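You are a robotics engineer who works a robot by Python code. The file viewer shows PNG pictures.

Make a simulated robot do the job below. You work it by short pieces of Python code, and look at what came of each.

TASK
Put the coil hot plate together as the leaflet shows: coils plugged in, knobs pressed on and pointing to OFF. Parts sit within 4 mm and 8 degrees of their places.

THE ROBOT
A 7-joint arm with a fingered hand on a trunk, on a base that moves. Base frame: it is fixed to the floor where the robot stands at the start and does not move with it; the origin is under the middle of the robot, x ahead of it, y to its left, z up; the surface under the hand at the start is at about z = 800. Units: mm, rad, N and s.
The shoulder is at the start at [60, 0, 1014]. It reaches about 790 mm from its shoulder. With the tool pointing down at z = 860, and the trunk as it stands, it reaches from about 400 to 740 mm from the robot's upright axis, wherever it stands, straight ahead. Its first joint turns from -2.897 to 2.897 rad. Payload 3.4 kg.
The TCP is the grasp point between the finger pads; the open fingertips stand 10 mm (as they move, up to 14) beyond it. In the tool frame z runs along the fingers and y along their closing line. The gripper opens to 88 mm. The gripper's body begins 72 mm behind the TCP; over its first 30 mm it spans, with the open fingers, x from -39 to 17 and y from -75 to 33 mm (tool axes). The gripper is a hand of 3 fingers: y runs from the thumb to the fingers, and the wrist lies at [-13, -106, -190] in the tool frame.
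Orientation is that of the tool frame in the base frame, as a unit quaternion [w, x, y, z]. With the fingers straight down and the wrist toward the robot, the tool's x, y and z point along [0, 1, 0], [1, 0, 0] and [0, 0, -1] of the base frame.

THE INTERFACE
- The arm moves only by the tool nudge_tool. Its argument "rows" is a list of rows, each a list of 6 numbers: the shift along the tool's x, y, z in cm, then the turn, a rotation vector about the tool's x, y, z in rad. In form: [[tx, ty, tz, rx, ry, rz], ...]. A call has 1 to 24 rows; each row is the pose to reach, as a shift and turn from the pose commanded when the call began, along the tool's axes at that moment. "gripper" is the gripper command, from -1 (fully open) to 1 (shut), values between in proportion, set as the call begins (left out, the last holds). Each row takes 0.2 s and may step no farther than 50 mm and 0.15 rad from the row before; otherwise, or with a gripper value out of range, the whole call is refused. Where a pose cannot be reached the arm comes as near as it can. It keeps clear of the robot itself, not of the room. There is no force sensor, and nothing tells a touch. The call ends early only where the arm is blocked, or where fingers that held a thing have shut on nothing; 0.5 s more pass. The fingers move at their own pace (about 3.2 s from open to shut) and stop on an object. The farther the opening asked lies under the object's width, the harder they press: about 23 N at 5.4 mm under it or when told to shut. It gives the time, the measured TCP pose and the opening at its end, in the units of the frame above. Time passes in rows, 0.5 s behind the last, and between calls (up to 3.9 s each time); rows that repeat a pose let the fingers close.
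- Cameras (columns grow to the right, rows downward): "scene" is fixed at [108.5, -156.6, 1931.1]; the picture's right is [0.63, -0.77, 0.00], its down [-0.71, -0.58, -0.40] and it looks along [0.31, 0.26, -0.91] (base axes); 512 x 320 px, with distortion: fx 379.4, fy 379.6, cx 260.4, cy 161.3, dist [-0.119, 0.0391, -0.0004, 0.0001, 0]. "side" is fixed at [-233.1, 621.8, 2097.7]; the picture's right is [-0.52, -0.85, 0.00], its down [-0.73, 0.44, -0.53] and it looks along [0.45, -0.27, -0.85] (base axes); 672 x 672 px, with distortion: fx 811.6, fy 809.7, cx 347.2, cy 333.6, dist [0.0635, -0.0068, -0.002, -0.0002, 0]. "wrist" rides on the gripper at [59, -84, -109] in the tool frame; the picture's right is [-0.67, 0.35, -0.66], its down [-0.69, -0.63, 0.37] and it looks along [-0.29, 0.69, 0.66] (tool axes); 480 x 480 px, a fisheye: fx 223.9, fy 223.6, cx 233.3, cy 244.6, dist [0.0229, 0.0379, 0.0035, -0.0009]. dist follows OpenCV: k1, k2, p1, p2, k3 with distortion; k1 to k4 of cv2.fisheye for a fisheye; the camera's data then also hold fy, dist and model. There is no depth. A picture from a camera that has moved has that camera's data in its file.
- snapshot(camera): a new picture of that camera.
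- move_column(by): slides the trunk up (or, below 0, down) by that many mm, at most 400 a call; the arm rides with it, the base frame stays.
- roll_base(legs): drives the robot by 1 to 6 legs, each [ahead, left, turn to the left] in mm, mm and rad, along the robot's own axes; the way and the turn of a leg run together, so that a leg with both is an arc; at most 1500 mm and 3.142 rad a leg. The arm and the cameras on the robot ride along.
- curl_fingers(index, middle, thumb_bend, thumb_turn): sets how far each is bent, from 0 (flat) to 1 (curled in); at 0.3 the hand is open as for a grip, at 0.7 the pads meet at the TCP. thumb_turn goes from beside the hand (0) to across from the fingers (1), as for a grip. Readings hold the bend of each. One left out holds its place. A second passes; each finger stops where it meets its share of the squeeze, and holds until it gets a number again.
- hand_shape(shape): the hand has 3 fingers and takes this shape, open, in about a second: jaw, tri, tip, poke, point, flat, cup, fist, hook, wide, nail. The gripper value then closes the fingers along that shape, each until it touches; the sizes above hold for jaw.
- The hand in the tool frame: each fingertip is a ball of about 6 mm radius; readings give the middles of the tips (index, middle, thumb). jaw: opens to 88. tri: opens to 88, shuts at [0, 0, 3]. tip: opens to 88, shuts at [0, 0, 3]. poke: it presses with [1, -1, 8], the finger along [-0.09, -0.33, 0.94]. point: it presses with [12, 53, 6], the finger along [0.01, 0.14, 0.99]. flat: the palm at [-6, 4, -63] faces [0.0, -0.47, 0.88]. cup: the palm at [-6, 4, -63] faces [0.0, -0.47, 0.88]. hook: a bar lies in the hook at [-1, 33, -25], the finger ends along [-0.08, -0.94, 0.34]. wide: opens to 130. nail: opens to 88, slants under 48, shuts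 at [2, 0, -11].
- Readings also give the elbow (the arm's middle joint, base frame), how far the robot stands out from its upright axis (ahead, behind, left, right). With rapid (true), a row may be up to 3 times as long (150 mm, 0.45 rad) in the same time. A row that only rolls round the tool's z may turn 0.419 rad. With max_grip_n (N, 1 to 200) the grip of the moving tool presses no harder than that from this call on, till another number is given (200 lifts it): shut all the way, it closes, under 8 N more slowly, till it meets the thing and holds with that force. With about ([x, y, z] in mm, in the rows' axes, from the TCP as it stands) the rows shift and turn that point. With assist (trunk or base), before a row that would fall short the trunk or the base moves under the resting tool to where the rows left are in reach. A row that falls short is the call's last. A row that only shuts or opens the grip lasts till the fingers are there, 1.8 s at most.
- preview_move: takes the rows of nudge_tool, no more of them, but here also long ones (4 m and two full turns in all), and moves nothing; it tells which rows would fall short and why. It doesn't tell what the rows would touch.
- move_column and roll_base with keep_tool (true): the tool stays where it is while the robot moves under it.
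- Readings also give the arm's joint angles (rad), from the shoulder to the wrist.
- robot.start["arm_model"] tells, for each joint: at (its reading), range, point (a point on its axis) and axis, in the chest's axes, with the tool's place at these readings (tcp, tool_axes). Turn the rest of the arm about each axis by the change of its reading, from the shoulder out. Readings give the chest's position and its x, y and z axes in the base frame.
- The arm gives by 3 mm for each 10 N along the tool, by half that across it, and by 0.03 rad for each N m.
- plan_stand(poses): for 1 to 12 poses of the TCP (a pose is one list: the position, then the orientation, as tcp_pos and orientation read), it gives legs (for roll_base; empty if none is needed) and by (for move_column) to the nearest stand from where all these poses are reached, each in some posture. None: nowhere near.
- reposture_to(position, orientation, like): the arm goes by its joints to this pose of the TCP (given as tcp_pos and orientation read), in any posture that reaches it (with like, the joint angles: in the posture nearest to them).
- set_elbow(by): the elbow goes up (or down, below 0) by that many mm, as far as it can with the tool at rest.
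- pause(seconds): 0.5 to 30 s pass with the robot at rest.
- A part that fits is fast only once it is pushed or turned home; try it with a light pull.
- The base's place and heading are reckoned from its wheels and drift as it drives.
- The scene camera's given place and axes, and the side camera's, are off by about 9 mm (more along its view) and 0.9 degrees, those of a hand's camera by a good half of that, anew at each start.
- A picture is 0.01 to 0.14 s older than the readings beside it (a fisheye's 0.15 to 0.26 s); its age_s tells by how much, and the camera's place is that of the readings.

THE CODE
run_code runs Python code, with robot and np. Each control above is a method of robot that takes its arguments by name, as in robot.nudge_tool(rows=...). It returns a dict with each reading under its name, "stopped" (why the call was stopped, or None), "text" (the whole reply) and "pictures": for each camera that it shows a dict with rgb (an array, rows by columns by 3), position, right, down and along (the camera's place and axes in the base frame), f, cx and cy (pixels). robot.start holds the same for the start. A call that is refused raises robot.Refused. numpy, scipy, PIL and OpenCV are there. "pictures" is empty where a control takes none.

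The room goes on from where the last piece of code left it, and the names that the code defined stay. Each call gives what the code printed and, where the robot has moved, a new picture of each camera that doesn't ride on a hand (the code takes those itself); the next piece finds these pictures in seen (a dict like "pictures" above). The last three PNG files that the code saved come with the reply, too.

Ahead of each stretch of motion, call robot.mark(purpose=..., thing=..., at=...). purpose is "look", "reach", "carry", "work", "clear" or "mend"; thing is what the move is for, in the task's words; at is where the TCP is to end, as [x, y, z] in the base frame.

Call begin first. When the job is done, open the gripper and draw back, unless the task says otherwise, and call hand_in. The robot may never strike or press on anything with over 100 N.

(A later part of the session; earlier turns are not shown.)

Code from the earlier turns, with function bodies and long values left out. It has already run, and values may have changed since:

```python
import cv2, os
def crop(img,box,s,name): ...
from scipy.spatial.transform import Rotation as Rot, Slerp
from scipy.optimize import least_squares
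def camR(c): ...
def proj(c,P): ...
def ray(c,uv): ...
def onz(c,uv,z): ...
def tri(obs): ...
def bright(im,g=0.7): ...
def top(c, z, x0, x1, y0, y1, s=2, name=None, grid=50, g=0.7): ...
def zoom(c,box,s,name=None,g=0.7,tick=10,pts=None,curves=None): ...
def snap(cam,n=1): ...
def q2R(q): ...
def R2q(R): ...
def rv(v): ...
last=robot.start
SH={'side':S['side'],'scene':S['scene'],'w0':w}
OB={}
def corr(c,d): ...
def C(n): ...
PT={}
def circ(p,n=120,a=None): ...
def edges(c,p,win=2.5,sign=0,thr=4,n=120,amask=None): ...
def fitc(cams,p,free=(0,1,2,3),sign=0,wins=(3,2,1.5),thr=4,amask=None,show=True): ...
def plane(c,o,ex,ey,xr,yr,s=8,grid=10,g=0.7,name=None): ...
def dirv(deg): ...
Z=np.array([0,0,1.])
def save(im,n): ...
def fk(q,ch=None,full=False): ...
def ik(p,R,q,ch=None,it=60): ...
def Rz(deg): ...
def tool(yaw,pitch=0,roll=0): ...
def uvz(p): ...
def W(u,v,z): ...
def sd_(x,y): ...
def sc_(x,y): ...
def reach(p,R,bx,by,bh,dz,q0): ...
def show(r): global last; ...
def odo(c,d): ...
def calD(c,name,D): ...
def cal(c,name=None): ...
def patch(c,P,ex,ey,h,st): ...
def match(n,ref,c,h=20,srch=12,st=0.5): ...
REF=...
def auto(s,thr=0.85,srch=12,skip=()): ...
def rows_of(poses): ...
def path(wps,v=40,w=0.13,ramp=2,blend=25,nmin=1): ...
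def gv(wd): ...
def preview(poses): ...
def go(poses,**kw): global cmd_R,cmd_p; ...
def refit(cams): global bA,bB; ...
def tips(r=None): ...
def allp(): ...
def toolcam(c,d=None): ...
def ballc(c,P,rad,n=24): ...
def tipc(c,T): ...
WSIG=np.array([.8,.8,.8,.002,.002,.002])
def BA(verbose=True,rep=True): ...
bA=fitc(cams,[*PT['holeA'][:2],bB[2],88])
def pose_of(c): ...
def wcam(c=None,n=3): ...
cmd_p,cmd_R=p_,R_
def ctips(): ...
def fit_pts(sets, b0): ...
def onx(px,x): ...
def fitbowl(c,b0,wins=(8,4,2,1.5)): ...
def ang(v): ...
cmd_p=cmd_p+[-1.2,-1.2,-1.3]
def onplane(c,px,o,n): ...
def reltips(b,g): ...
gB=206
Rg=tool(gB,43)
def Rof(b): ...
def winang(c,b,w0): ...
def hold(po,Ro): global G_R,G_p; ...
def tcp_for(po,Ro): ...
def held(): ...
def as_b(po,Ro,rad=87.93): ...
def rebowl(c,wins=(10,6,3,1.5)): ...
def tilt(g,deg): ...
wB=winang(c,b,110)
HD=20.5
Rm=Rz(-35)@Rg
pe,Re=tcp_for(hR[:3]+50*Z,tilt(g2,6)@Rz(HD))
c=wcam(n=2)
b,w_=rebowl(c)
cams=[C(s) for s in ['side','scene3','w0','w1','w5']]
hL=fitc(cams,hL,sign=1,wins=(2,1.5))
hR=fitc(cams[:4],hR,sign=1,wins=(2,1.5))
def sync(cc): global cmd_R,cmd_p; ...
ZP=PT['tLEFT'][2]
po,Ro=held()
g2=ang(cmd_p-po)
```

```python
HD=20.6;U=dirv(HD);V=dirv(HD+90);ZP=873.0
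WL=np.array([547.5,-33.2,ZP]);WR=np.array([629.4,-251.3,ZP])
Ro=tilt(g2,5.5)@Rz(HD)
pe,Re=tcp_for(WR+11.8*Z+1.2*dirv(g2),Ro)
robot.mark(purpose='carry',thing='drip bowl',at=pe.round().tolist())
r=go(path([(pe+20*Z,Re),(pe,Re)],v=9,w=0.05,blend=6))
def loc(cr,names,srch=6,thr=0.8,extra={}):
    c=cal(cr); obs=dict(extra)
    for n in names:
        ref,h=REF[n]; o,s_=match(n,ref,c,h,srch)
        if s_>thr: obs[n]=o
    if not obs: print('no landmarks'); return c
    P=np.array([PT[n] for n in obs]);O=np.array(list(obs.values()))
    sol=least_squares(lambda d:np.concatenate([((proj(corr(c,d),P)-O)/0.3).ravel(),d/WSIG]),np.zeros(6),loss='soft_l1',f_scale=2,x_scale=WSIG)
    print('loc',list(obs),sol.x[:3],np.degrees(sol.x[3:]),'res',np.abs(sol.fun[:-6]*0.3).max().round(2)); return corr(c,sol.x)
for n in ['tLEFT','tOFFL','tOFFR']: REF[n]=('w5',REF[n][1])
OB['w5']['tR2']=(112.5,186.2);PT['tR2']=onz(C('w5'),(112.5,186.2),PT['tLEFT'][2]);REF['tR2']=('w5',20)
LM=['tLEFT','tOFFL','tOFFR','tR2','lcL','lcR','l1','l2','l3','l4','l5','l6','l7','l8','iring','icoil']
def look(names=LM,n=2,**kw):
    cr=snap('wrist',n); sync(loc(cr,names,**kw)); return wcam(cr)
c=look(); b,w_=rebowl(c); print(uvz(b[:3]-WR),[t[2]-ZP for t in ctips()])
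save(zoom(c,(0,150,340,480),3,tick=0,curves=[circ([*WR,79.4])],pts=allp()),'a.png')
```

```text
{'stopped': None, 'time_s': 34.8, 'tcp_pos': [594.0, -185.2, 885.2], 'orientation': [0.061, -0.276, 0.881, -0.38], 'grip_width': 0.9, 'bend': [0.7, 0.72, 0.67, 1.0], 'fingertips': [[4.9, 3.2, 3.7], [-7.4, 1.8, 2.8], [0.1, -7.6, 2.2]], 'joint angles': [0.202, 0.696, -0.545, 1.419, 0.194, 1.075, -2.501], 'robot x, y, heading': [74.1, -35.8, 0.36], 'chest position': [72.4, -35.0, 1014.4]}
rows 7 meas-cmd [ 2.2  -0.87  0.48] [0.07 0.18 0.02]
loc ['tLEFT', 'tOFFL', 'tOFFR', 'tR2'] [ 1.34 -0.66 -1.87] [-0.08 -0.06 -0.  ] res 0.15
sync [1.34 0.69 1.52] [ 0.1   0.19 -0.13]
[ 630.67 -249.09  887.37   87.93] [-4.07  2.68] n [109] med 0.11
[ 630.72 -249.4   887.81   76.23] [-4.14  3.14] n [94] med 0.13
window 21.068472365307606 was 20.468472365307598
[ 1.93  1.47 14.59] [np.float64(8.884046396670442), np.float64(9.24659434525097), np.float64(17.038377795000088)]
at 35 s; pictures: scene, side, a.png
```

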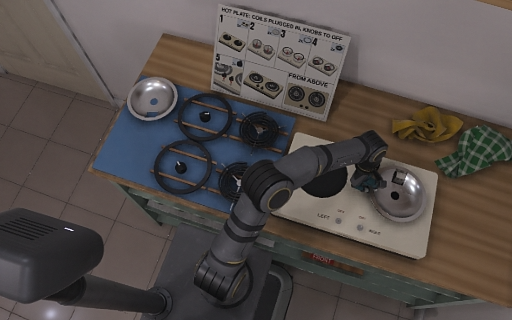

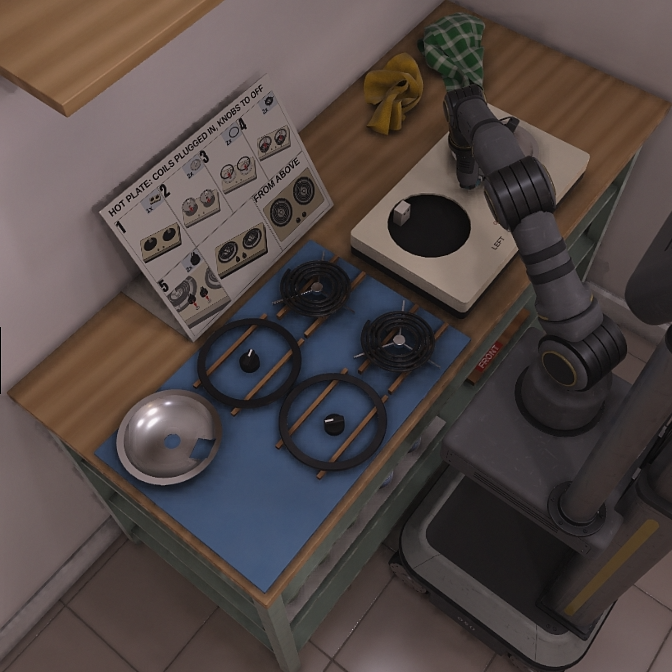

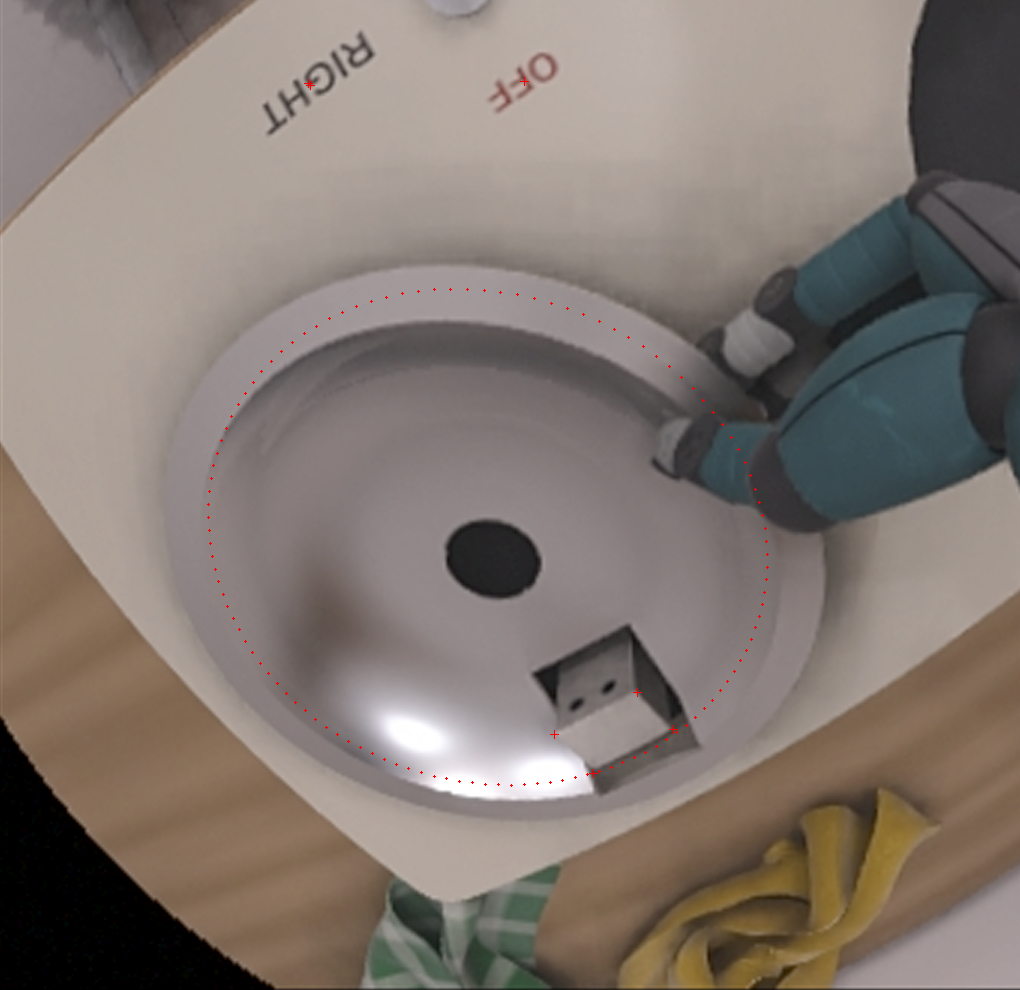

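```python
cSockR=c
gy=ang(cmd_R[:,1]); out=dirv(gy)
def pitch(R,deg): return R@rv([np.radians(deg),0,0])
robot.mark(purpose='clear',thing='drip bowl',at=(cmd_p+22*out+40*Z).round().tolist())
p0_,R0_=cmd_p.copy(),cmd_R.copy()
P=[(p0_-1.5*U*min(1,2*t)+4*t*out+(3.0*t*t-0.5)*Z,pitch(R0_,-10*t)) for t in (0.25,0.5,0.75,1.0)]
r=go(P,gripper=gv(26))
c=look(); b,w_=rebowl(c,wins=(20,12,6,3,1.5)); print(uvz(b[:3]-WR),[((t-WR)@out,t[2]-ZP) for t in ctips()])
save(zoom(c,(0,150,340,480),3,tick=0,curves=[circ([*WR[:2],ZP+2.3,88])],pts=allp()),'a.png')
```

```text
{'stopped': None, 'time_s': 36.1, 'tcp_pos': [588.6, -183.4, 889.6], 'orientation': [0.036, -0.278, 0.911, -0.302], 'grip_width': 25.6, 'bend': [0.57, 0.61, 0.59, 1.0], 'fingertips': [[5.4, 21.4, 1.6], [-8.9, 17.1, 3.2], [-0.1, -19.0, 3.7]], 'joint angles': [0.328, 0.759, -0.483, 1.25, 0.278, 1.297, -2.564], 'robot x, y, heading': [74.1, -35.8, 0.36], 'chest position': [72.0, -35.0, 1014.5]}
rows 4 meas-cmd [-0.67 -2.38  0.86] [-0.06 -0.02 -0.13]
loc ['tLEFT', 'tOFFL', 'tOFFR', 'tR2'] [-0.16 -0.24 -0.23] [-0.02  0.02  0.01] res 0.09
sync [-0.27 -1.2   1.04] [-0.15 -0.01 -0.11]
[ 635.57 -241.86  869.19   87.93] [-9.64 -9.33] n [61] med 0.44
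[ 636.3  -242.04  863.8    76.23] [ -8.21 -12.45] n [53] med 0.42
window 14.893630460040066 was 20.093630460040064
[ 9.41  6.45 -6.51] [(np.float64(96.5100987661731), np.float64(3.806722786629848)), (np.float64(90.61311010536666), np.float64(3.485277801295183)), (np.float64(61.62591177710616), np.float64(24.616511412414525))]
at 36 s; pictures: scene, side, a.png
```

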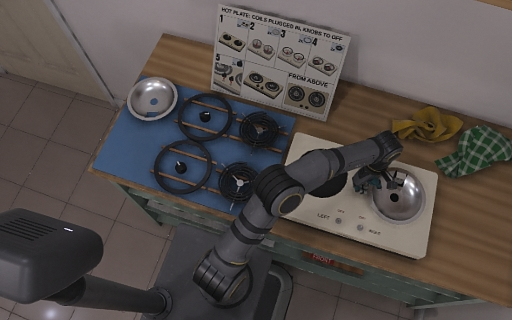

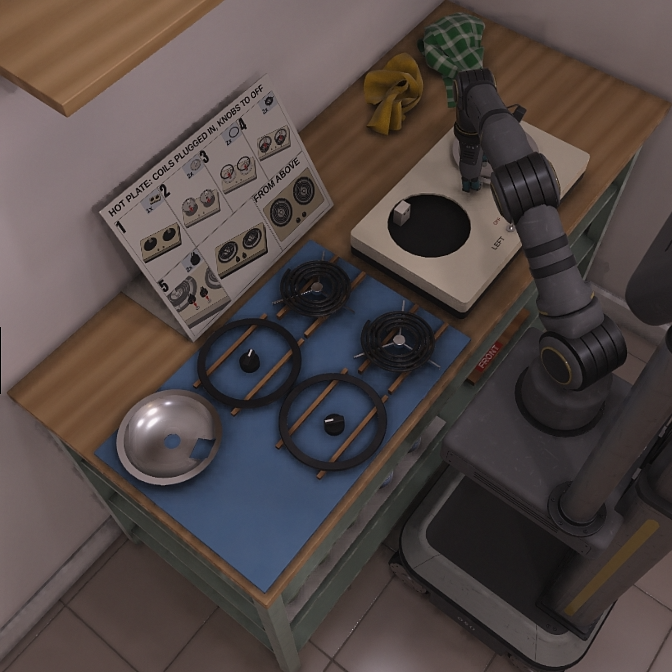

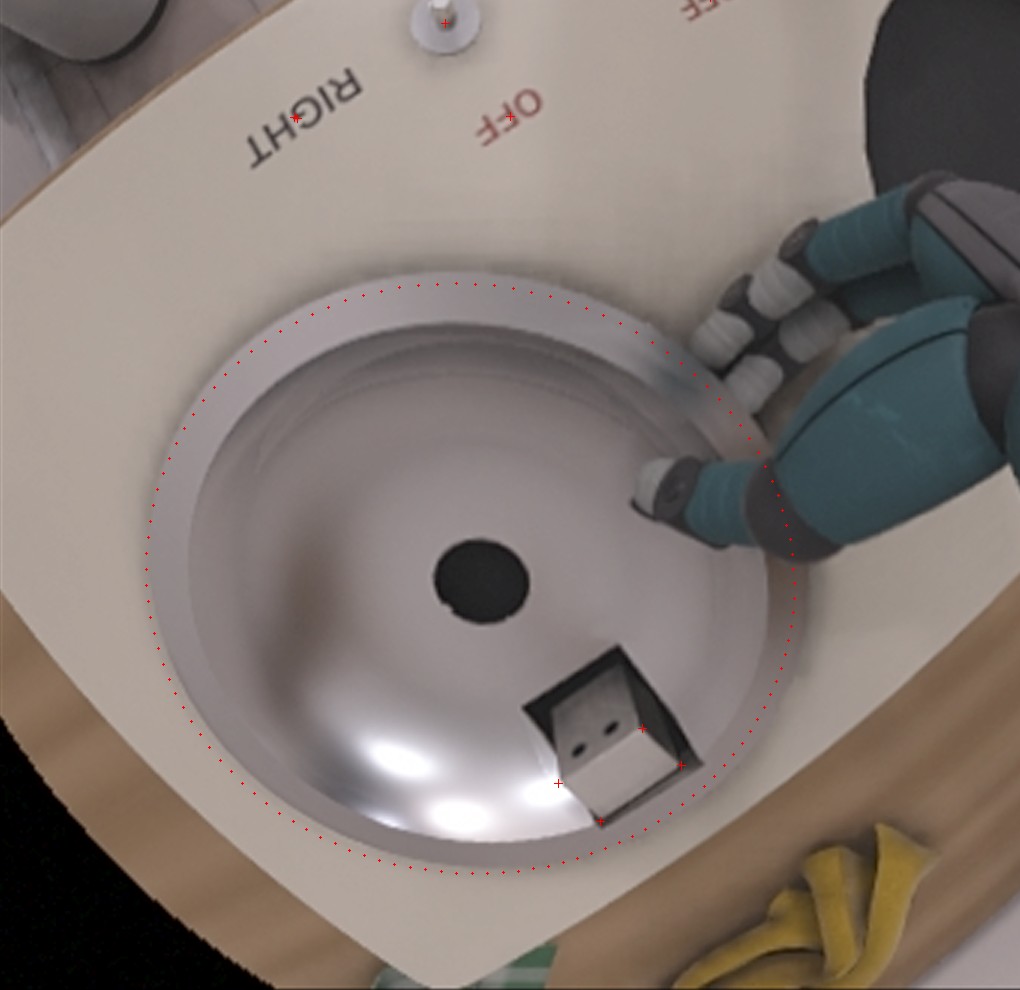

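```python
b,bi=fitbowl(c,[*WR[:2],ZP+6,88,0,0.05]); print(uvz(b[:3]-WR))
cSockR2=c
p0_,R0_=cmd_p.copy(),cmd_R.copy()
P=[(p0_+a*out+h*Z,R0_) for a,h in [(3,0.5),(7,1),(10,2),(12,8),(13,22),(14,40),(14,48)]]
r=go(P)
c=look(); b,bi=fitbowl(c,[*WR[:2],ZP+2.3,88]); print(uvz(b[:3]-WR),uvz(bi[:3]-WR),winang(c,b,HD))
save(zoom(c,(0,150,340,480),3,tick=0,curves=[circ([*WR[:2],ZP+2.3,88])],pts=allp()),'a.png')
```

```text
[ 626.99 -249.98  879.4    87.93] [-1.03  4.  ] n [108] med 0.13
[ 626.9  -249.92  879.44   76.23] [-1.09  3.81] n [108] med 0.11
[-1.79  2.09  6.4 ]
{'stopped': None, 'time_s': 38.3, 'tcp_pos': [580.8, -172.7, 936.9], 'orientation': [0.036, -0.277, 0.911, -0.303], 'grip_width': 25.6, 'bend': [0.58, 0.58, 0.59, 1.0], 'fingertips': [[5.3, 18.6, 2.3], [-9.0, 19.8, 2.5], [-0.1, -19.0, 3.7]], 'joint angles': [0.271, 0.668, -0.536, 1.251, 0.267, 1.391, -2.55], 'robot x, y, heading': [74.1, -35.8, 0.36], 'chest position': [72.3, -34.9, 1014.2]}
rows 7 meas-cmd [ 0.42 -1.51 -0.88] [-0.01 -0.07 -0.13]
loc ['tLEFT', 'tOFFL', 'tOFFR', 'tR2', 'l5'] [ 0.62 -1.01  2.35] [-0.03  0.06 -0.04] res 0.24
sync [ 1.16  0.21 -2.48] [-0.06 -0.06 -0.01]
[ 630.13 -252.96  873.19   87.93] [ 0.19 -0.12] n [112] med 0.11
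[ 630.12 -252.91  873.73   76.23] [-0.01 -0.1 ] n [107] med 0.10
[ 0.1  -1.81  0.19] [ 0.11 -1.77  0.73] 20.40000000000001
at 38 s; pictures: scene, side, a.png
```

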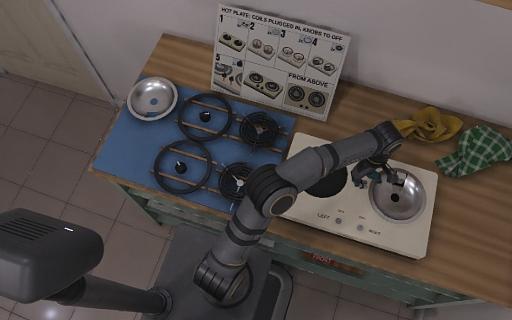

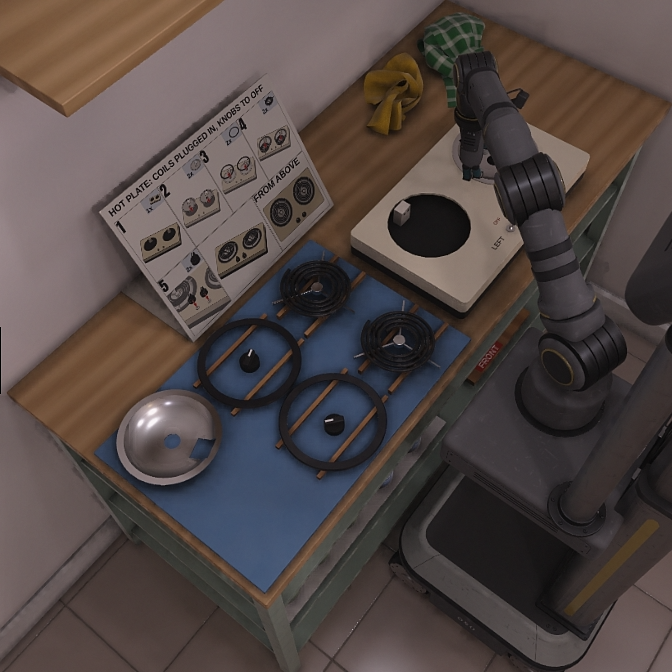

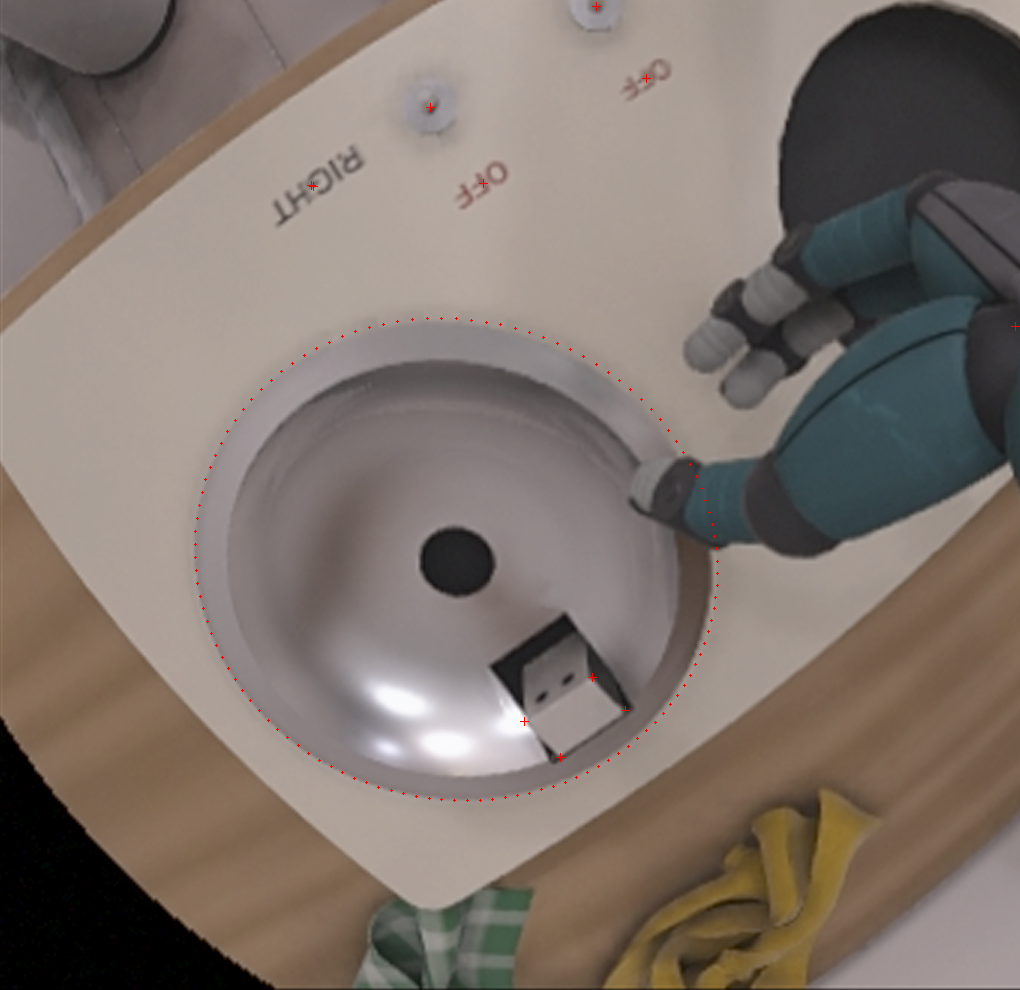

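```python
cSockR3=c
sync(cal(c['raw']))
sd=cal(seen['side']);sc=cal(seen['scene'])
b,bi=fitbowl([sd,sc],bA,wins=(4,2,1.5)); wA=winang(sd,b,-139); print(wA); bA=b[:3].copy()
gA=-95; Rg=tool(gA,43)
pg=bA+73.5*dirv(gA)-6.8*Z+2.0*Rg[:,0]; pre=pg-36*Rg[:,2]+4*Rg[:,1]
P=path([([535,10,960],tool(60,40)),([475,240,950],tool(-20,43)),(pre+[10,-40,45],tool(-85,43)),(pre,Rg)],v=42,w=0.21,ramp=2)
preview(P)
```

```text
sync [ 0.81 -1.3   2.15] [ 0.04 -0.05  0.03]
[425.06 579.51 836.13  87.93] [-0.09 -0.13] n [120, 120] med 0.10
[424.75 579.35 836.38  76.23] [-0.57 -0.14] n [111, 105] med 0.11
-140.2
21 would fall short: row 17, 18, 19, 20, 21 (row 17: joint 7 at its end (1 is at the shoulder); short by 3.0 mm and 0.506 rad; another posture of the arm reaches the last pose; with assist the robot looks for a place from which the rows are in reach)
fingertips at the last pose, as now bent (base frame): [[420.0, 466.0, 837.0], [406.0, 467.0, 837.0], [418.0, 494.0, 863.0]]
at 38 s; pictures: scene, side
```

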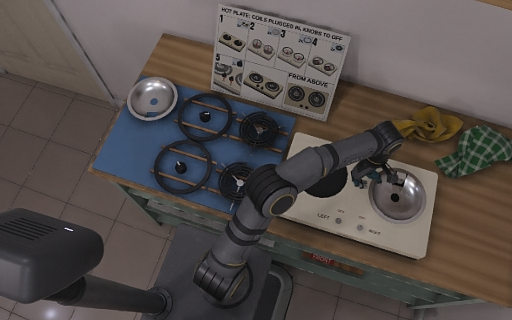

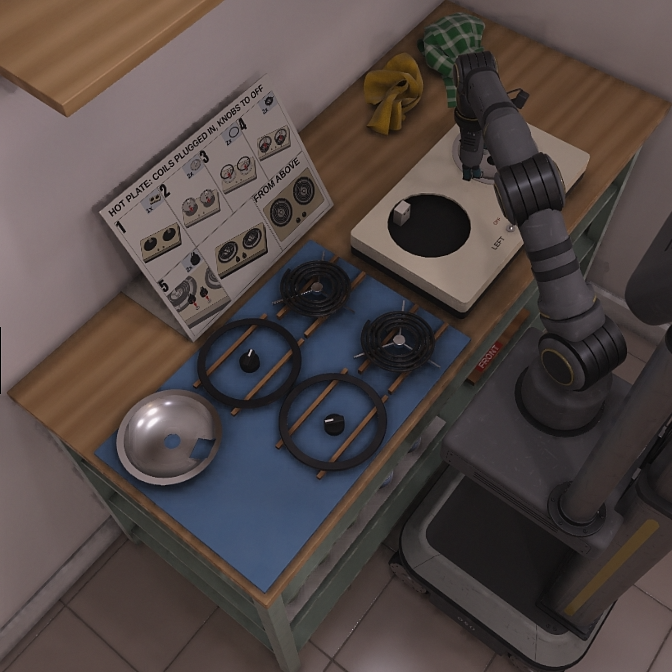

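```python
def rows_of(poses):
    out=[];prev=np.zeros(3)
    for p,R in poses:
        v=Rot.from_matrix(cmd_R.T@R).as_rotvec(); n=np.linalg.norm(v)
        if n>1e-6:
            v2=v*(n-2*np.pi)/n
            if np.linalg.norm(v2-prev)<np.linalg.norm(v-prev): v=v2
        prev=v; out.append([*(cmd_R.T@(p-cmd_p)/10).tolist(),*v.tolist()])
    return out
def track(P,every=3):
    q=np.array(last['joint angles']); ch=last['chest position']
    for i,(p,R) in enumerate(P):
        Rb=Rz(20.6); q,e=ik(Rb.T@(p-[ch[0],ch[1],0]),Rb.T@R,q,np.array([0,0,ch[2]]),it=15)
        if i%every==0 or i==len(P)-1: print(i+1,q,round(e,1))
track(P); preview(P)
```

```text
1 [ 0.23  0.65 -0.55  1.27  0.27  1.38 -2.46] 0.0
4 [-0.06  0.54 -0.64  1.43  0.29  1.32 -1.74] 0.0
7 [-0.36  0.51 -0.74  1.48  0.31  1.32 -0.92] 0.0
10 [-0.57  0.57 -0.81  1.46  0.41  1.38 -0.16] 0.0
13 [-0.79  0.61 -0.87  1.46  0.54  1.38  0.6 ] 0.0
16 [-1.02  0.73 -0.92  1.43  0.69  1.29  1.39] 0.0
19 [-1.13  0.98 -0.92  1.19  0.85  1.25  2.17] 0.0
21 [-1.13  1.06 -0.91  1.12  0.88  1.23  2.3 ] 0.0
21 every row is in reach
fingertips at the last pose, as now bent (base frame): [[420.0, 466.0, 837.0], [406.0, 467.0, 837.0], [418.0, 494.0, 863.0]]
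at 38 s; pictures: scene, side
```

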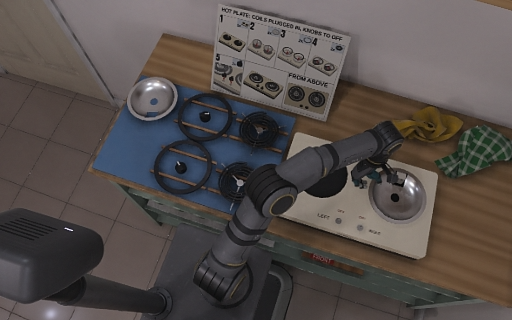

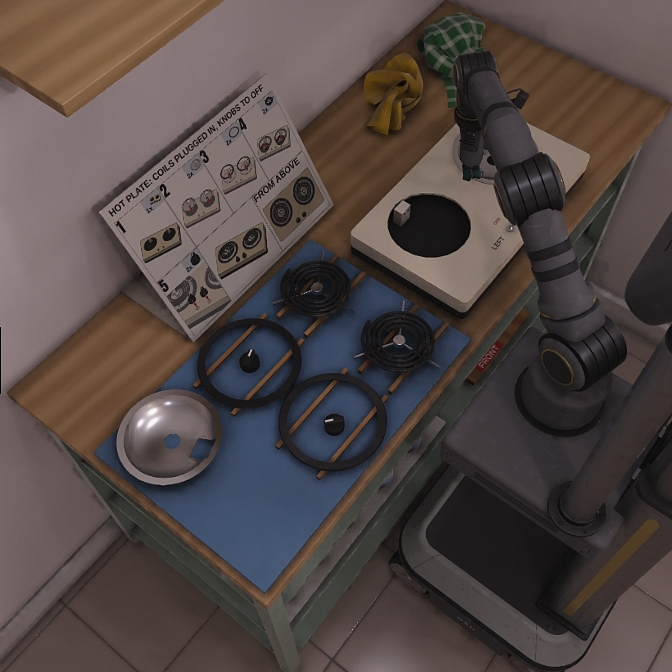

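```python
robot.mark(purpose='reach',thing='drip bowl',at=pg.round().tolist())
P=path([([535,10,960],tool(60,40)),([475,240,950],tool(-20,43)),(pre+[10,-40,50],tool(-85,43)),(pre+6*Z,Rg)],v=40,w=0.2,ramp=3)
r=go(P,gripper=gv(19),rapid=True)
cr=snap('wrist',2); sync(cal(cr)); c=wcam(cr); cPreA=c
b,bi=fitbowl(c,[*bA,88]); print(reltips(b,gA),winang(c,b,wA))
save(zoom(c,(0,0,480,480),2.4,tick=0,curves=[circ(b)],pts=ctips()+allp()),'a.png')
```

```text
{'stopped': None, 'time_s': 44.2, 'tcp_pos': [416.3, 476.9, 858.1], 'orientation': [-0.369, 0.929, -0.041, 0.015], 'grip_width': 20.4, 'bend': [0.61, 0.61, 0.61, 1.0], 'fingertips': [[4.7, 15.9, 3.4], [-9.3, 16.6, 3.7], [-0.6, -16.6, 1.6]], 'joint angles': [-1.131, 1.028, -0.89, 1.138, 0.852, 1.225, 2.295], 'robot x, y, heading': [74.1, -35.8, 0.36], 'chest position': [73.0, -33.9, 1014.7]}
rows 23 meas-cmd [-1.96 -1.84 -0.83] [ 0.33  0.11 -0.  ]
sync [-2.   -2.05 -0.09] [0.26 0.17 0.21]
[417.86 576.6  840.09  87.93] [ 1.27 -1.62] n [36] med 0.45
[417.06 576.81 838.19  76.23] [-0.24 -3.07] n [33] med 0.44
[array([108.9,  11.8,   5.4]), array([109.3,  -2.2,   4.7]), array([86.5,  6.5, 29. ])] -148.2
at 44 s; pictures: scene, side, a.png
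```

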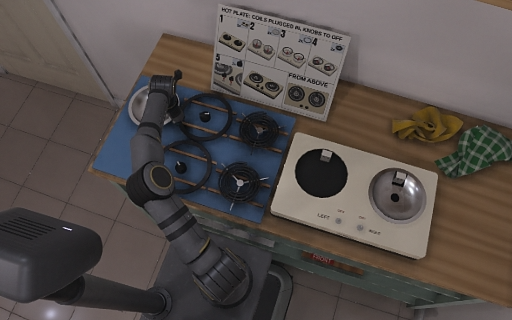

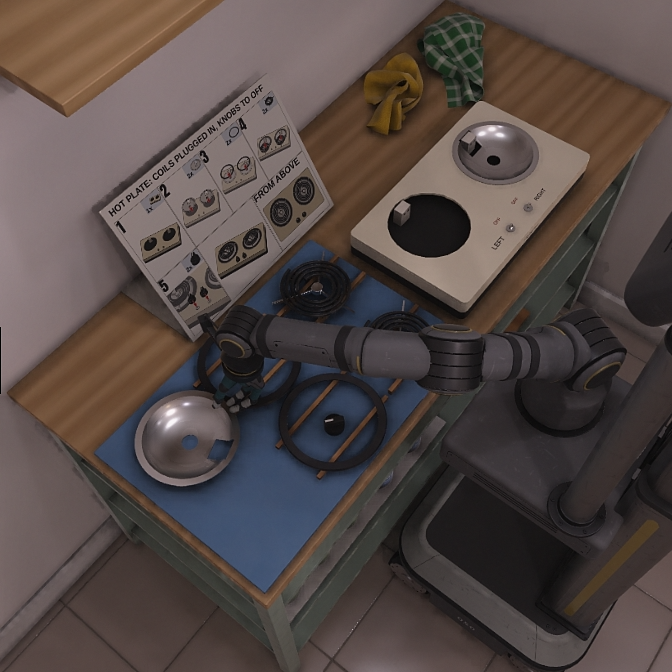

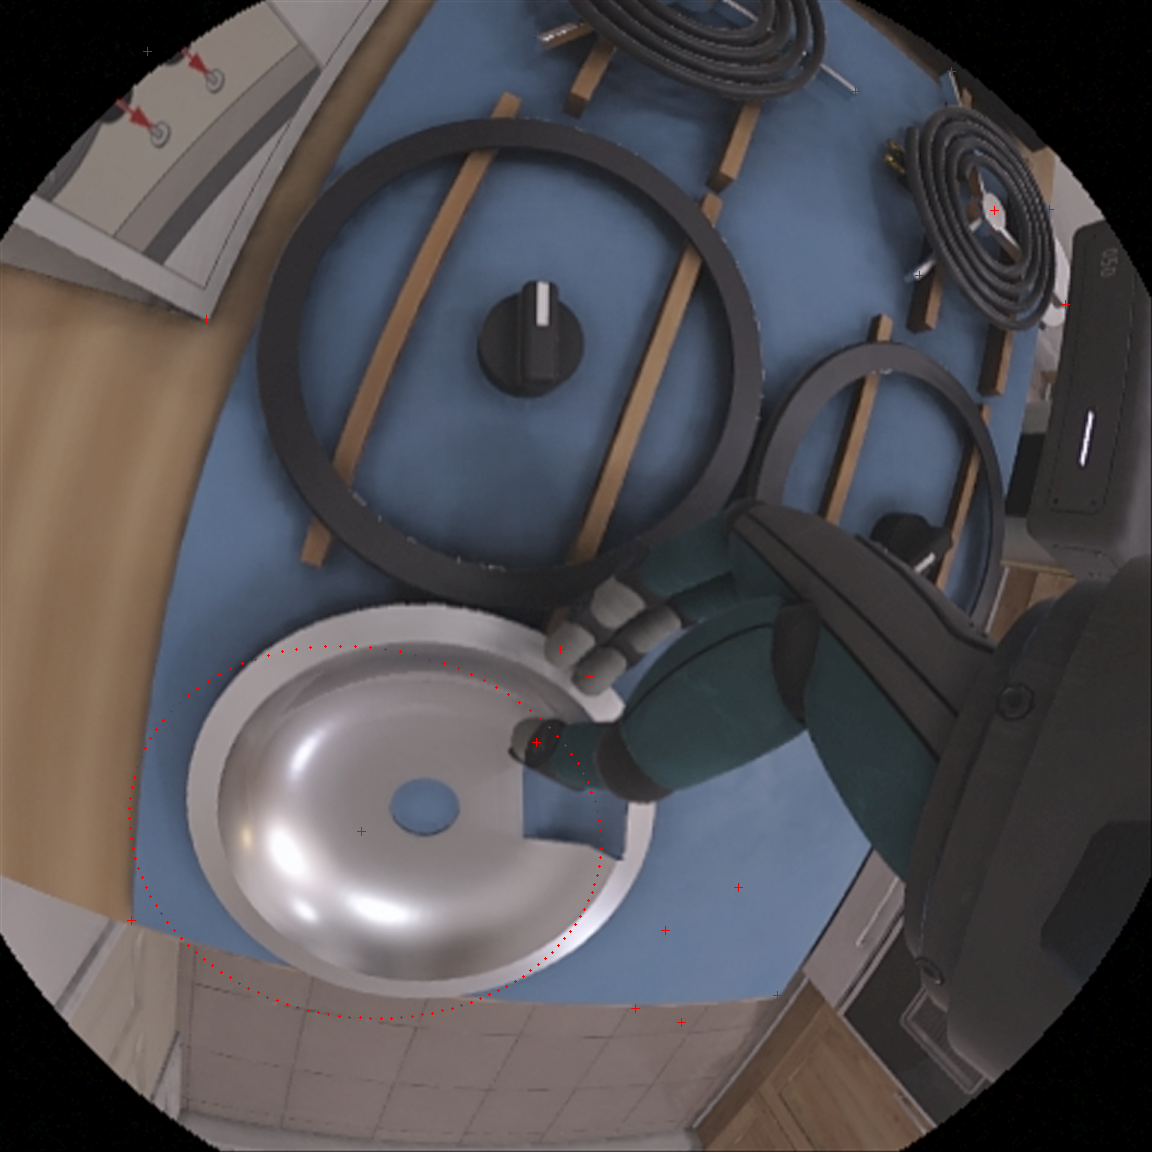

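```python
sd=cal(snap('side',2));sc=cal(snap('scene',2))
h0=onz(c,(425/2.4,806/2.4),812.5); print(h0)
b,bi=fitbowl(c,[h0[0],h0[1],836,88]); wA=winang(c,b,-140); print(reltips(b,gA),wA)
bs,_=fitbowl([sd,sc],b,wins=(3,2,1.5)); print(winang(sd,bs,-140))
print(last['text'])
rF=fitc([c],[491,396,820,94],sign=1,wins=(8,4,2,1.5),free=(0,1,2)); rFi=fitc([c],[*rF[:3],78],sign=-1,wins=(5,3,1.5),free=(0,1,3))
fitc([C('side'),C('scene'),C('w1'),C('w2')],rF,sign=1);fitc([C('side'),C('scene'),C('w1'),C('w2')],rFi,sign=-1)
save(np.hstack([top(C('side'),817,300,620,280,700,1.8),top(sd,817,300,620,280,700,1.8)]),'a.png')
save(zoom(c,(330,0,480,180),7,tick=10,g=0.5),'b.png')
```

```text
[407.55 552.56 812.5 ]
[406.84 553.81 835.15  87.93] [-0.17  0.05] n [105] med 0.10
[406.83 553.86 835.39  76.23] [ 0.   -0.08] n [106] med 0.10
[array([85.2, 20.8, 10.3]), array([85.6,  6.8,  9.7]), array([62.8, 15.5, 33.9])] -140.2
[407.64 554.75 836.05  87.93] [-0.1  -0.02] n [112, 103] med 0.11
[407.56 554.61 836.21  76.23] [-0.38 -0.16] n [113, 67] med 0.12
-140.2
time_s: 44.2
tcp_pos: [416.3, 476.9, 858.1]
orientation: [-0.369, 0.929, -0.041, 0.015]
grip_width: 20.4
shape: jaw
bend: [0.61, 0.61, 0.61, 1.0]
fingertips: [[4.7, 15.9, 3.4], [-9.3, 16.6, 3.7], [-0.6, -16.6, 1.6]]
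joint angles: [-1.131, 1.028, -0.89, 1.138, 0.852, 1.225, 2.295]
elbow: [174.0, 217.2, 1130.3]
joints allow a turn about the tool's z of: [1.047, -6.283]
trunk travel left (down, up): [-487.0, 103.0]
robot x, y, heading: [74.1, -35.8, 0.36]
stands out: [569.0, 258.0, 381.0, 264.0]
chest position: [73.0, -33.9, 1014.7]
chest axes: [[0.9362, 0.3516, 0.0002], [-0.3516, 0.9362, -0.0013], [-0.0006, 0.0011, 1.0]]
[489.2  394.15 818.77  94.  ] [] n [79] med 0.27
[489.09 394.51 818.77  79.07] [] n [22] med 0.20
[489.81 395.03 819.9   93.92] [] n [99, 105, 51, 105] med 0.20
[490.25 395.08 820.47  77.73] [] n [103, 102, 61, 78] med 0.20
at 44 s; pictures: a.png, b.png
```

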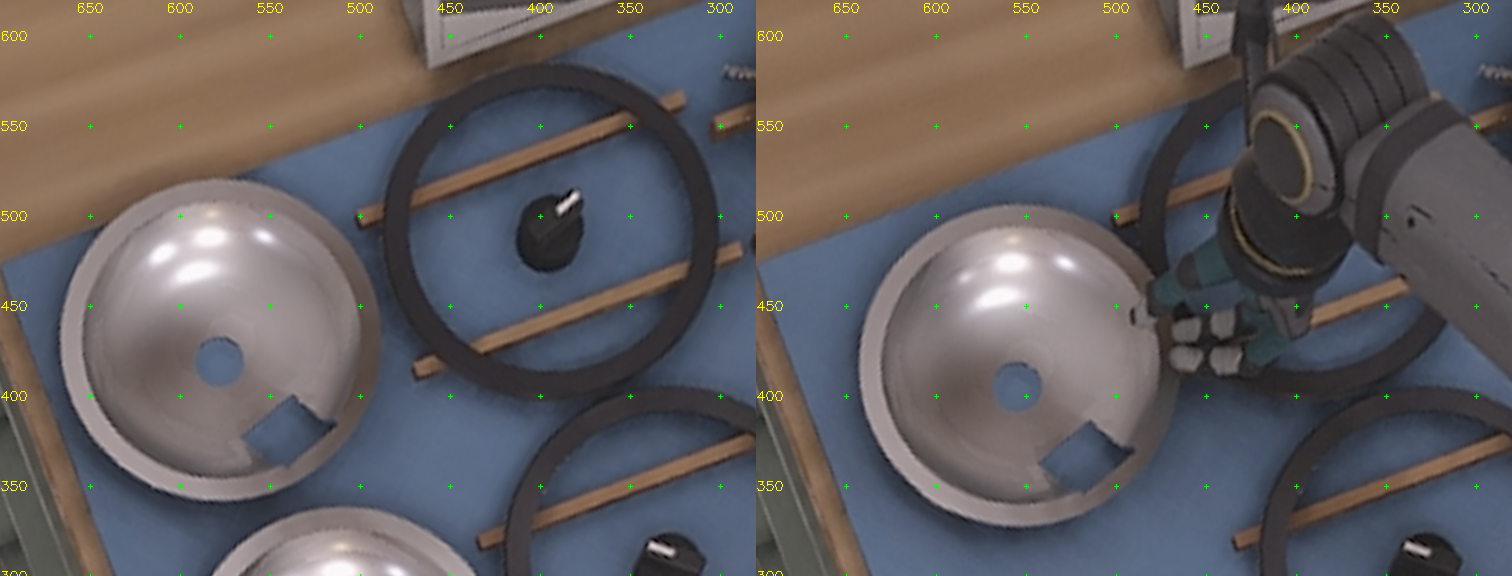

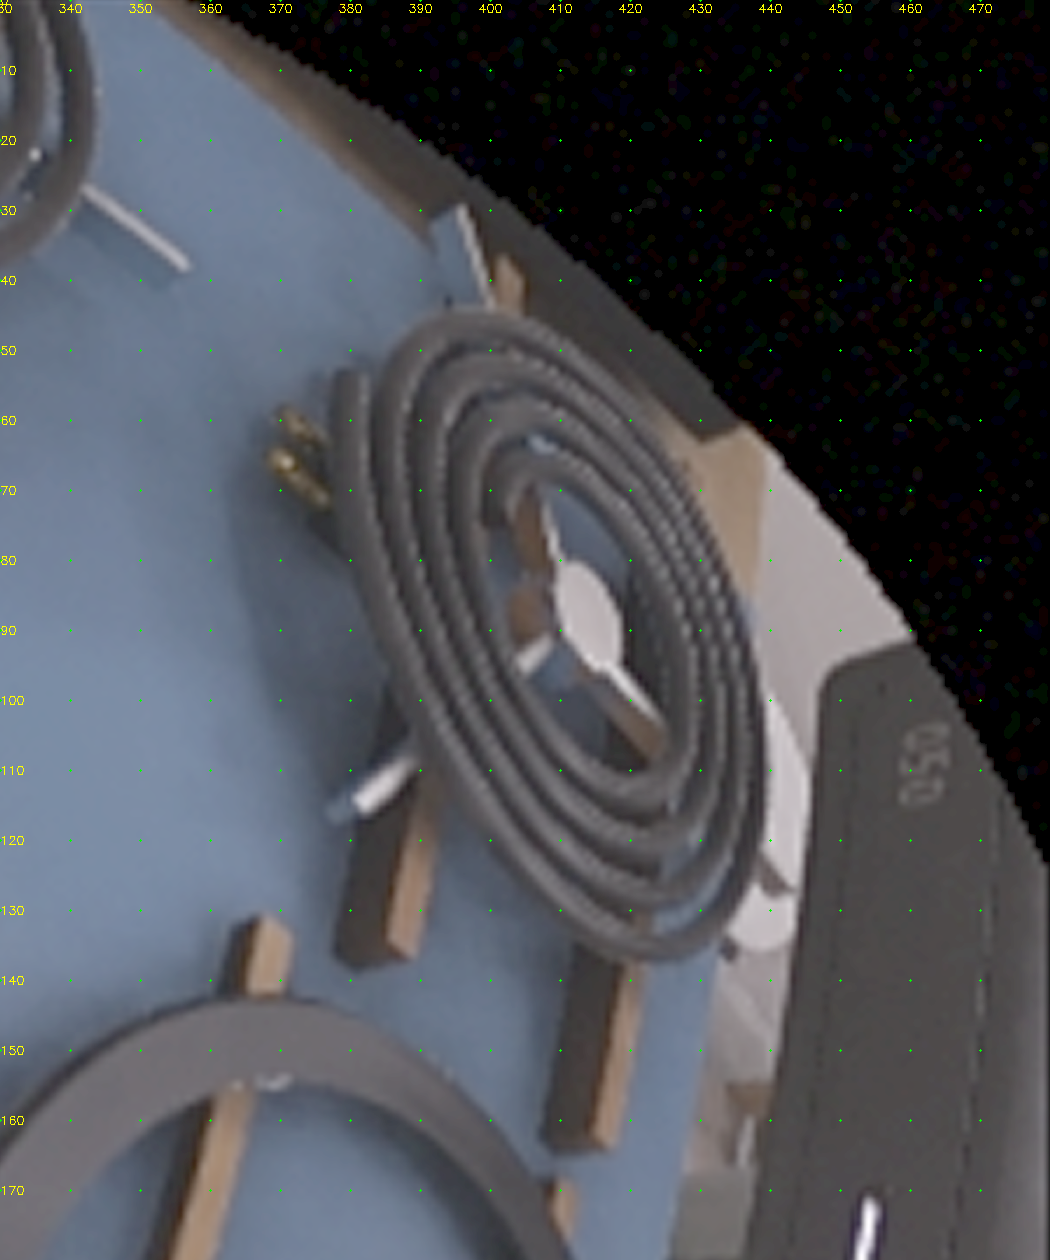

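```python
bA=np.array([406.85,553.85,835.25]); gA=-108; Rg=tool(gA,43)
pg=bA+74.0*dirv(gA)-5.4*Z+2.0*Rg[:,0]
robot.mark(purpose='reach',thing='drip bowl',at=pg.round().tolist())
P=path([(pg-33*Rg[:,2]-4*Rg[:,1],Rg),(pg-20*Rg[:,2]+4*Rg[:,1],Rg),(pg,Rg)],v=13,w=0.12,blend=5,ramp=1)
for p,R in P:
    T=[p+R@np.array(t)-bA for t in last['fingertips']]; print([(round(np.hypot(t[0],t[1]),1),round(t[2],1)) for t in T])
r=go(P)
cr=snap('wrist',1); sync(cal(cr)); c=wcam(cr); cGrA=c
b,bi=fitbowl(c,[*bA,88],wins=(5,3,1.5)); T=reltips(b,gA); print(T)
assert abs(T[2][0]-61)<3.5 and abs(T[2][2]-5)<3.2
p=cmd_p+(61-T[2][0])*dirv(gA)+(1.5-T[2][1])*dirv(gA+90)+0.6*(5-T[2][2])*Z
r=go([(p,cmd_R)]*4,gripper=1,max_grip_n=15)
c0=wcam(n=1); b,bi=fitbowl(c0,b,wins=(12,8,4,2,1.5)); print(reltips(b,gA))
save(np.hstack([zoom(c,(0,200,300,480),2.6,tick=0),zoom(c0,(0,200,300,480),2.6,tick=0,curves=[circ(b)],pts=ctips())]),'a.png')
```

```text
[(np.float64(89.2), np.float64(9.9)), (np.float64(87.9), np.float64(9.2)), (np.float64(66.2), np.float64(33.4))]
[(np.float64(93.5), np.float64(9.2)), (np.float64(93.0), np.float64(8.5)), (np.float64(70.5), np.float64(32.7))]
[(np.float64(99.4), np.float64(8.5)), (np.float64(99.5), np.float64(7.8)), (np.float64(76.6), np.float64(32.0))]
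[(np.float64(101.9), np.float64(2.3)), (np.float64(102.3), np.float64(1.6)), (np.float64(79.2), np.float64(25.8))]
[(np.float64(97.2), np.float64(-8.8)), (np.float64(97.6), np.float64(-9.5)), (np.float64(74.5), np.float64(14.7))]
[(np.float64(87.0), np.float64(-16.3)), (np.float64(87.3), np.float64(-17.0)), (np.float64(64.2), np.float64(7.2))]
[(np.float64(83.6), np.float64(-18.7)), (np.float64(83.9), np.float64(-19.4)), (np.float64(60.8), np.float64(4.8))]
{'stopped': None, 'time_s': 46.1, 'tcp_pos': [385.3, 485.2, 830.1], 'orientation': [-0.36, 0.919, -0.146, 0.06], 'grip_width': 20.4, 'bend': [0.61, 0.61, 0.61, 1.0], 'fingertips': [[4.7, 15.9, 3.4], [-9.3, 16.6, 3.7], [-0.6, -16.6, 1.6]], 'joint angles': [-1.274, 1.07, -0.941, 1.229, 0.904, 1.15, 2.564], 'robot x, y, heading': [74.1, -35.8, 0.36], 'chest position': [72.9, -33.8, 1014.5]}
rows 7 meas-cmd [-0.58  2.35  0.25] [-0.25 -0.23 -0.17]
sync [-0.81  0.53  0.17] [-0.15 -0.33 -0.16]
[407.1  554.04 834.27  87.93] [-0.04  0.12] n [112] med 0.10
[407.11 554.04 834.56  76.23] [-0.05  0.  ] n [105] med 0.10
[array([ 83.3,   5.6, -17.5]), array([ 83.6,  -8.3, -18.3]), array([60.8,  0.3,  5.9])]
{'stopped': None, 'time_s': 47.5, 'tcp_pos': [385.5, 483.5, 828.1], 'orientation': [-0.36, 0.919, -0.146, 0.06], 'grip_width': 0.8, 'bend': [0.71, 0.71, 0.69, 1.0], 'fingertips': [[6.0, 3.1, 2.5], [-9.3, 3.7, 3.5], [0.8, -6.7, 2.8]], 'joint angles': [-1.269, 1.072, -0.941, 1.227, 0.906, 1.148, 2.562], 'robot x, y, heading': [74.1, -35.8, 0.36], 'chest position': [72.9, -33.8, 1014.5]}
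rows 4 meas-cmd [-0.66  0.67 -1.38] [-0.11  0.1  -0.01]
[407.23 556.41 835.06  87.93] [-0.21 -0.62] n [112] med 0.10
[407.22 556.27 835.51  76.23] [-0.05 -0.89] n [107] med 0.09
[array([77.1,  8.7, -9.5]), array([ 76.8,  -6.6, -10.7]), array([69.7,  3.5, -3.1])]
at 48 s; pictures: scene, side, a.png
```

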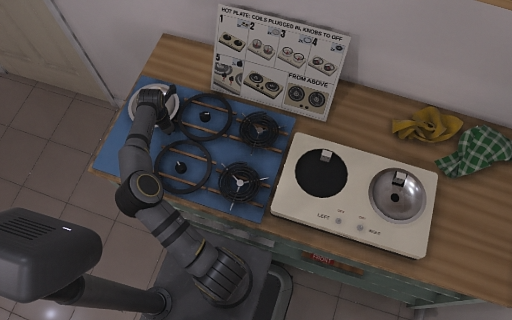

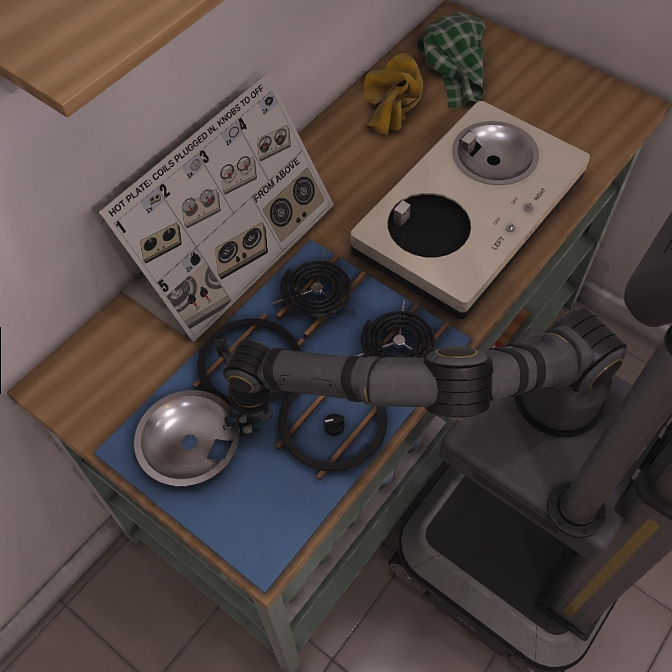

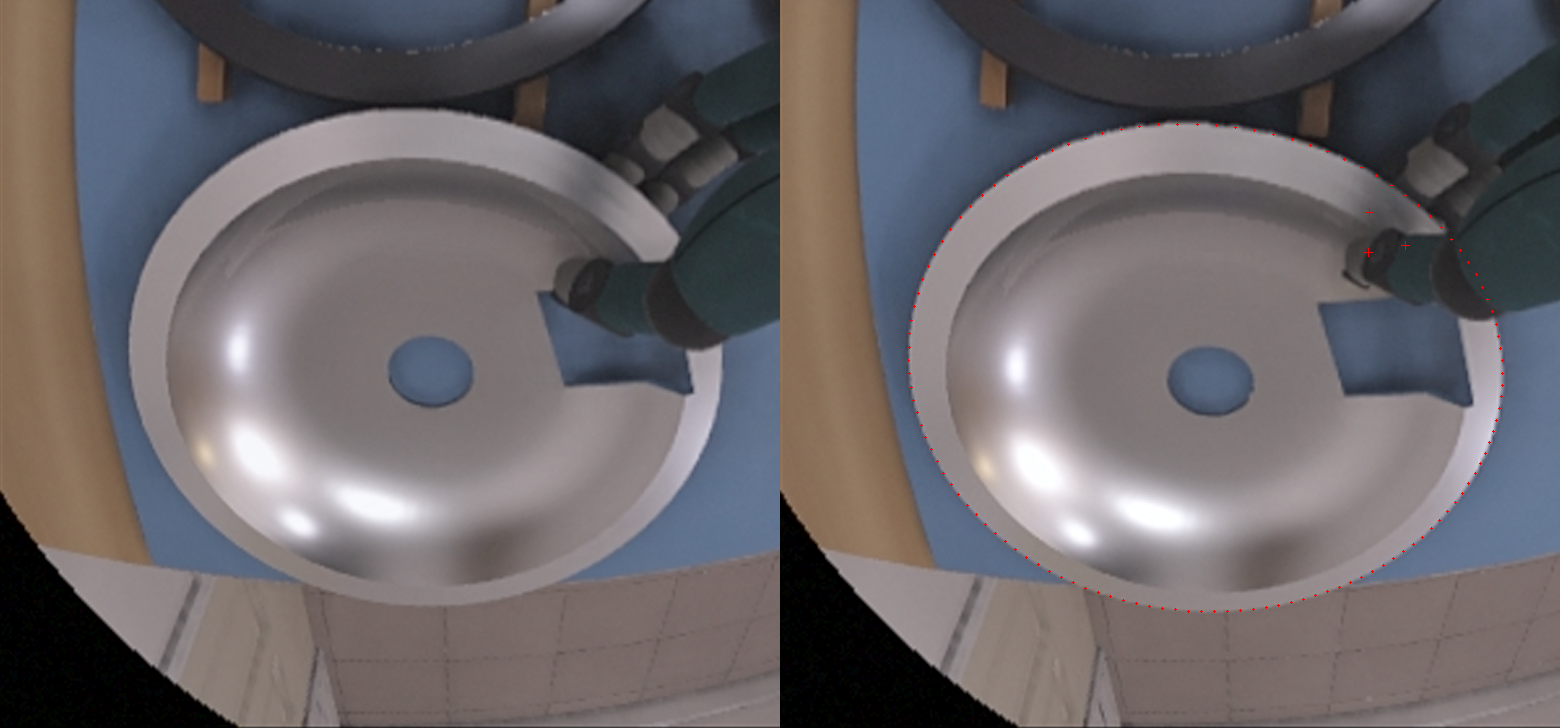

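```python
w_=winang(c0,b,-140); hold(b[:3],Rof(b)@Rz(w_))
robot.mark(purpose='carry',thing='drip bowl',at=(WL+74*dirv(53)+12*Z).round().tolist())
r=go(path([(cmd_p+50*Z,cmd_R)],v=18))
c=wcam(n=1); b,w_=rebowl(c,wins=(15,10,6,3,1.5)); cLiftA=c
sag=np.degrees(np.hypot(b[4],b[5])); assert sag<11
po,Ro=held(); off=ang(cmd_p-po)-w_; print(off)
def bowlpose(p,wd,t): return tcp_for(np.array(p,float),tilt(wd+off,t)@Rz(wd))
P=path([bowlpose([405,490,925],w_+14,sag),bowlpose([440,260,950],-62,6),bowlpose(WL+[-18,45,72],HD-8,6),bowlpose(WL+48*Z,HD,6)],v=40,w=0.147,ramp=2)
track(P); print(len(P))
if len(P)<=24:
    r=go(P)
    c=look(); b,w_=rebowl(c); print(uvz(b[:3]-WL))
    save(zoom(c,(0,0,480,480),2.4,tick=0,curves=[circ(b),circ([*WL,79.4]),circ([*WR[:2],ZP+2,88])],pts=allp()),'a.png')
```

```text
{'stopped': None, 'time_s': 49.2, 'tcp_pos': [386.9, 483.4, 877.5], 'orientation': [-0.36, 0.919, -0.146, 0.06], 'grip_width': 0.0, 'bend': [0.71, 0.71, 0.69, 1.0], 'fingertips': [[4.9, 3.8, 2.4], [-8.1, 4.2, 3.1], [1.4, -5.5, 2.4]], 'joint angles': [-1.274, 0.995, -0.977, 1.19, 0.848, 1.244, 2.595], 'robot x, y, heading': [74.1, -35.8, 0.36], 'chest position': [73.0, -33.8, 1014.5]}
rows 6 meas-cmd [ 0.74  0.57 -1.98] [-0.11  0.1  -0.01]
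[409.35 554.4  875.7   87.93] [-3.2  -7.31] n [113] med 0.10
[409.29 554.15 876.23  76.23] [-3.   -7.47] n [110] med 0.10
window -142.2 was -140.2
34.236642313073034
1 [-1.3   0.95 -0.99  1.26  0.83  1.23  2.53] 0.0
4 [-1.29  0.7  -1.04  1.52  0.71  1.22  2.03] 0.0
7 [-1.06  0.61 -0.98  1.56  0.65  1.26  1.42] 0.0
10 [-0.77  0.63 -0.89  1.45  0.61  1.37  0.85] 0.0
13 [-0.53  0.71 -0.81  1.28  0.57  1.48  0.34] 0.0
16 [-0.37  0.78 -0.74  1.13  0.5   1.54 -0.12] 0.0
19 [-0.24  0.83 -0.68  1.03  0.43  1.55 -0.57] 0.0
22 [-0.15  0.85 -0.64  1.05  0.37  1.46 -0.97] 0.0
23 [-0.14  0.85 -0.64  1.06  0.37  1.45 -1.  ] 0.0
23
{'stopped': None, 'time_s': 54.8, 'tcp_pos': [592.1, 29.3, 920.4], 'orientation': [-0.126, 0.275, 0.881, -0.364], 'grip_width': 0.0, 'bend': [0.71, 0.71, 0.69, 1.0], 'fingertips': [[4.9, 3.8, 2.4], [-10.3, 3.4, 3.2], [1.4, -5.5, 2.4]], 'joint angles': [-0.131, 0.874, -0.641, 1.026, 0.374, 1.471, -0.998], 'robot x, y, heading': [74.1, -35.8, 0.36], 'chest position': [73.5, -34.5, 1014.1]}
rows 23 meas-cmd [ 1.32  1.02 -1.5 ] [-0.14  0.39  0.16]
loc ['tLEFT', 'tOFFR', 'tR2', 'lcL', 'lcR', 'l7'] [-1.11 -0.04 -0.32] [ 0.02  0.14 -0.03] res 0.13
sync [ 1.73  1.21 -0.81] [-0.24  0.59  0.12]
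[547.41 -30.41 919.5   87.93] [5.93 3.09] n [109] med 0.13
[547.45 -30.55 919.83  76.23] [5.99 3.36] n [110] med 0.10
window 19.697800768221995 was 20.697800768221988
[ 0.89  2.57 46.67]
at 55 s; pictures: scene, side, a.png
```

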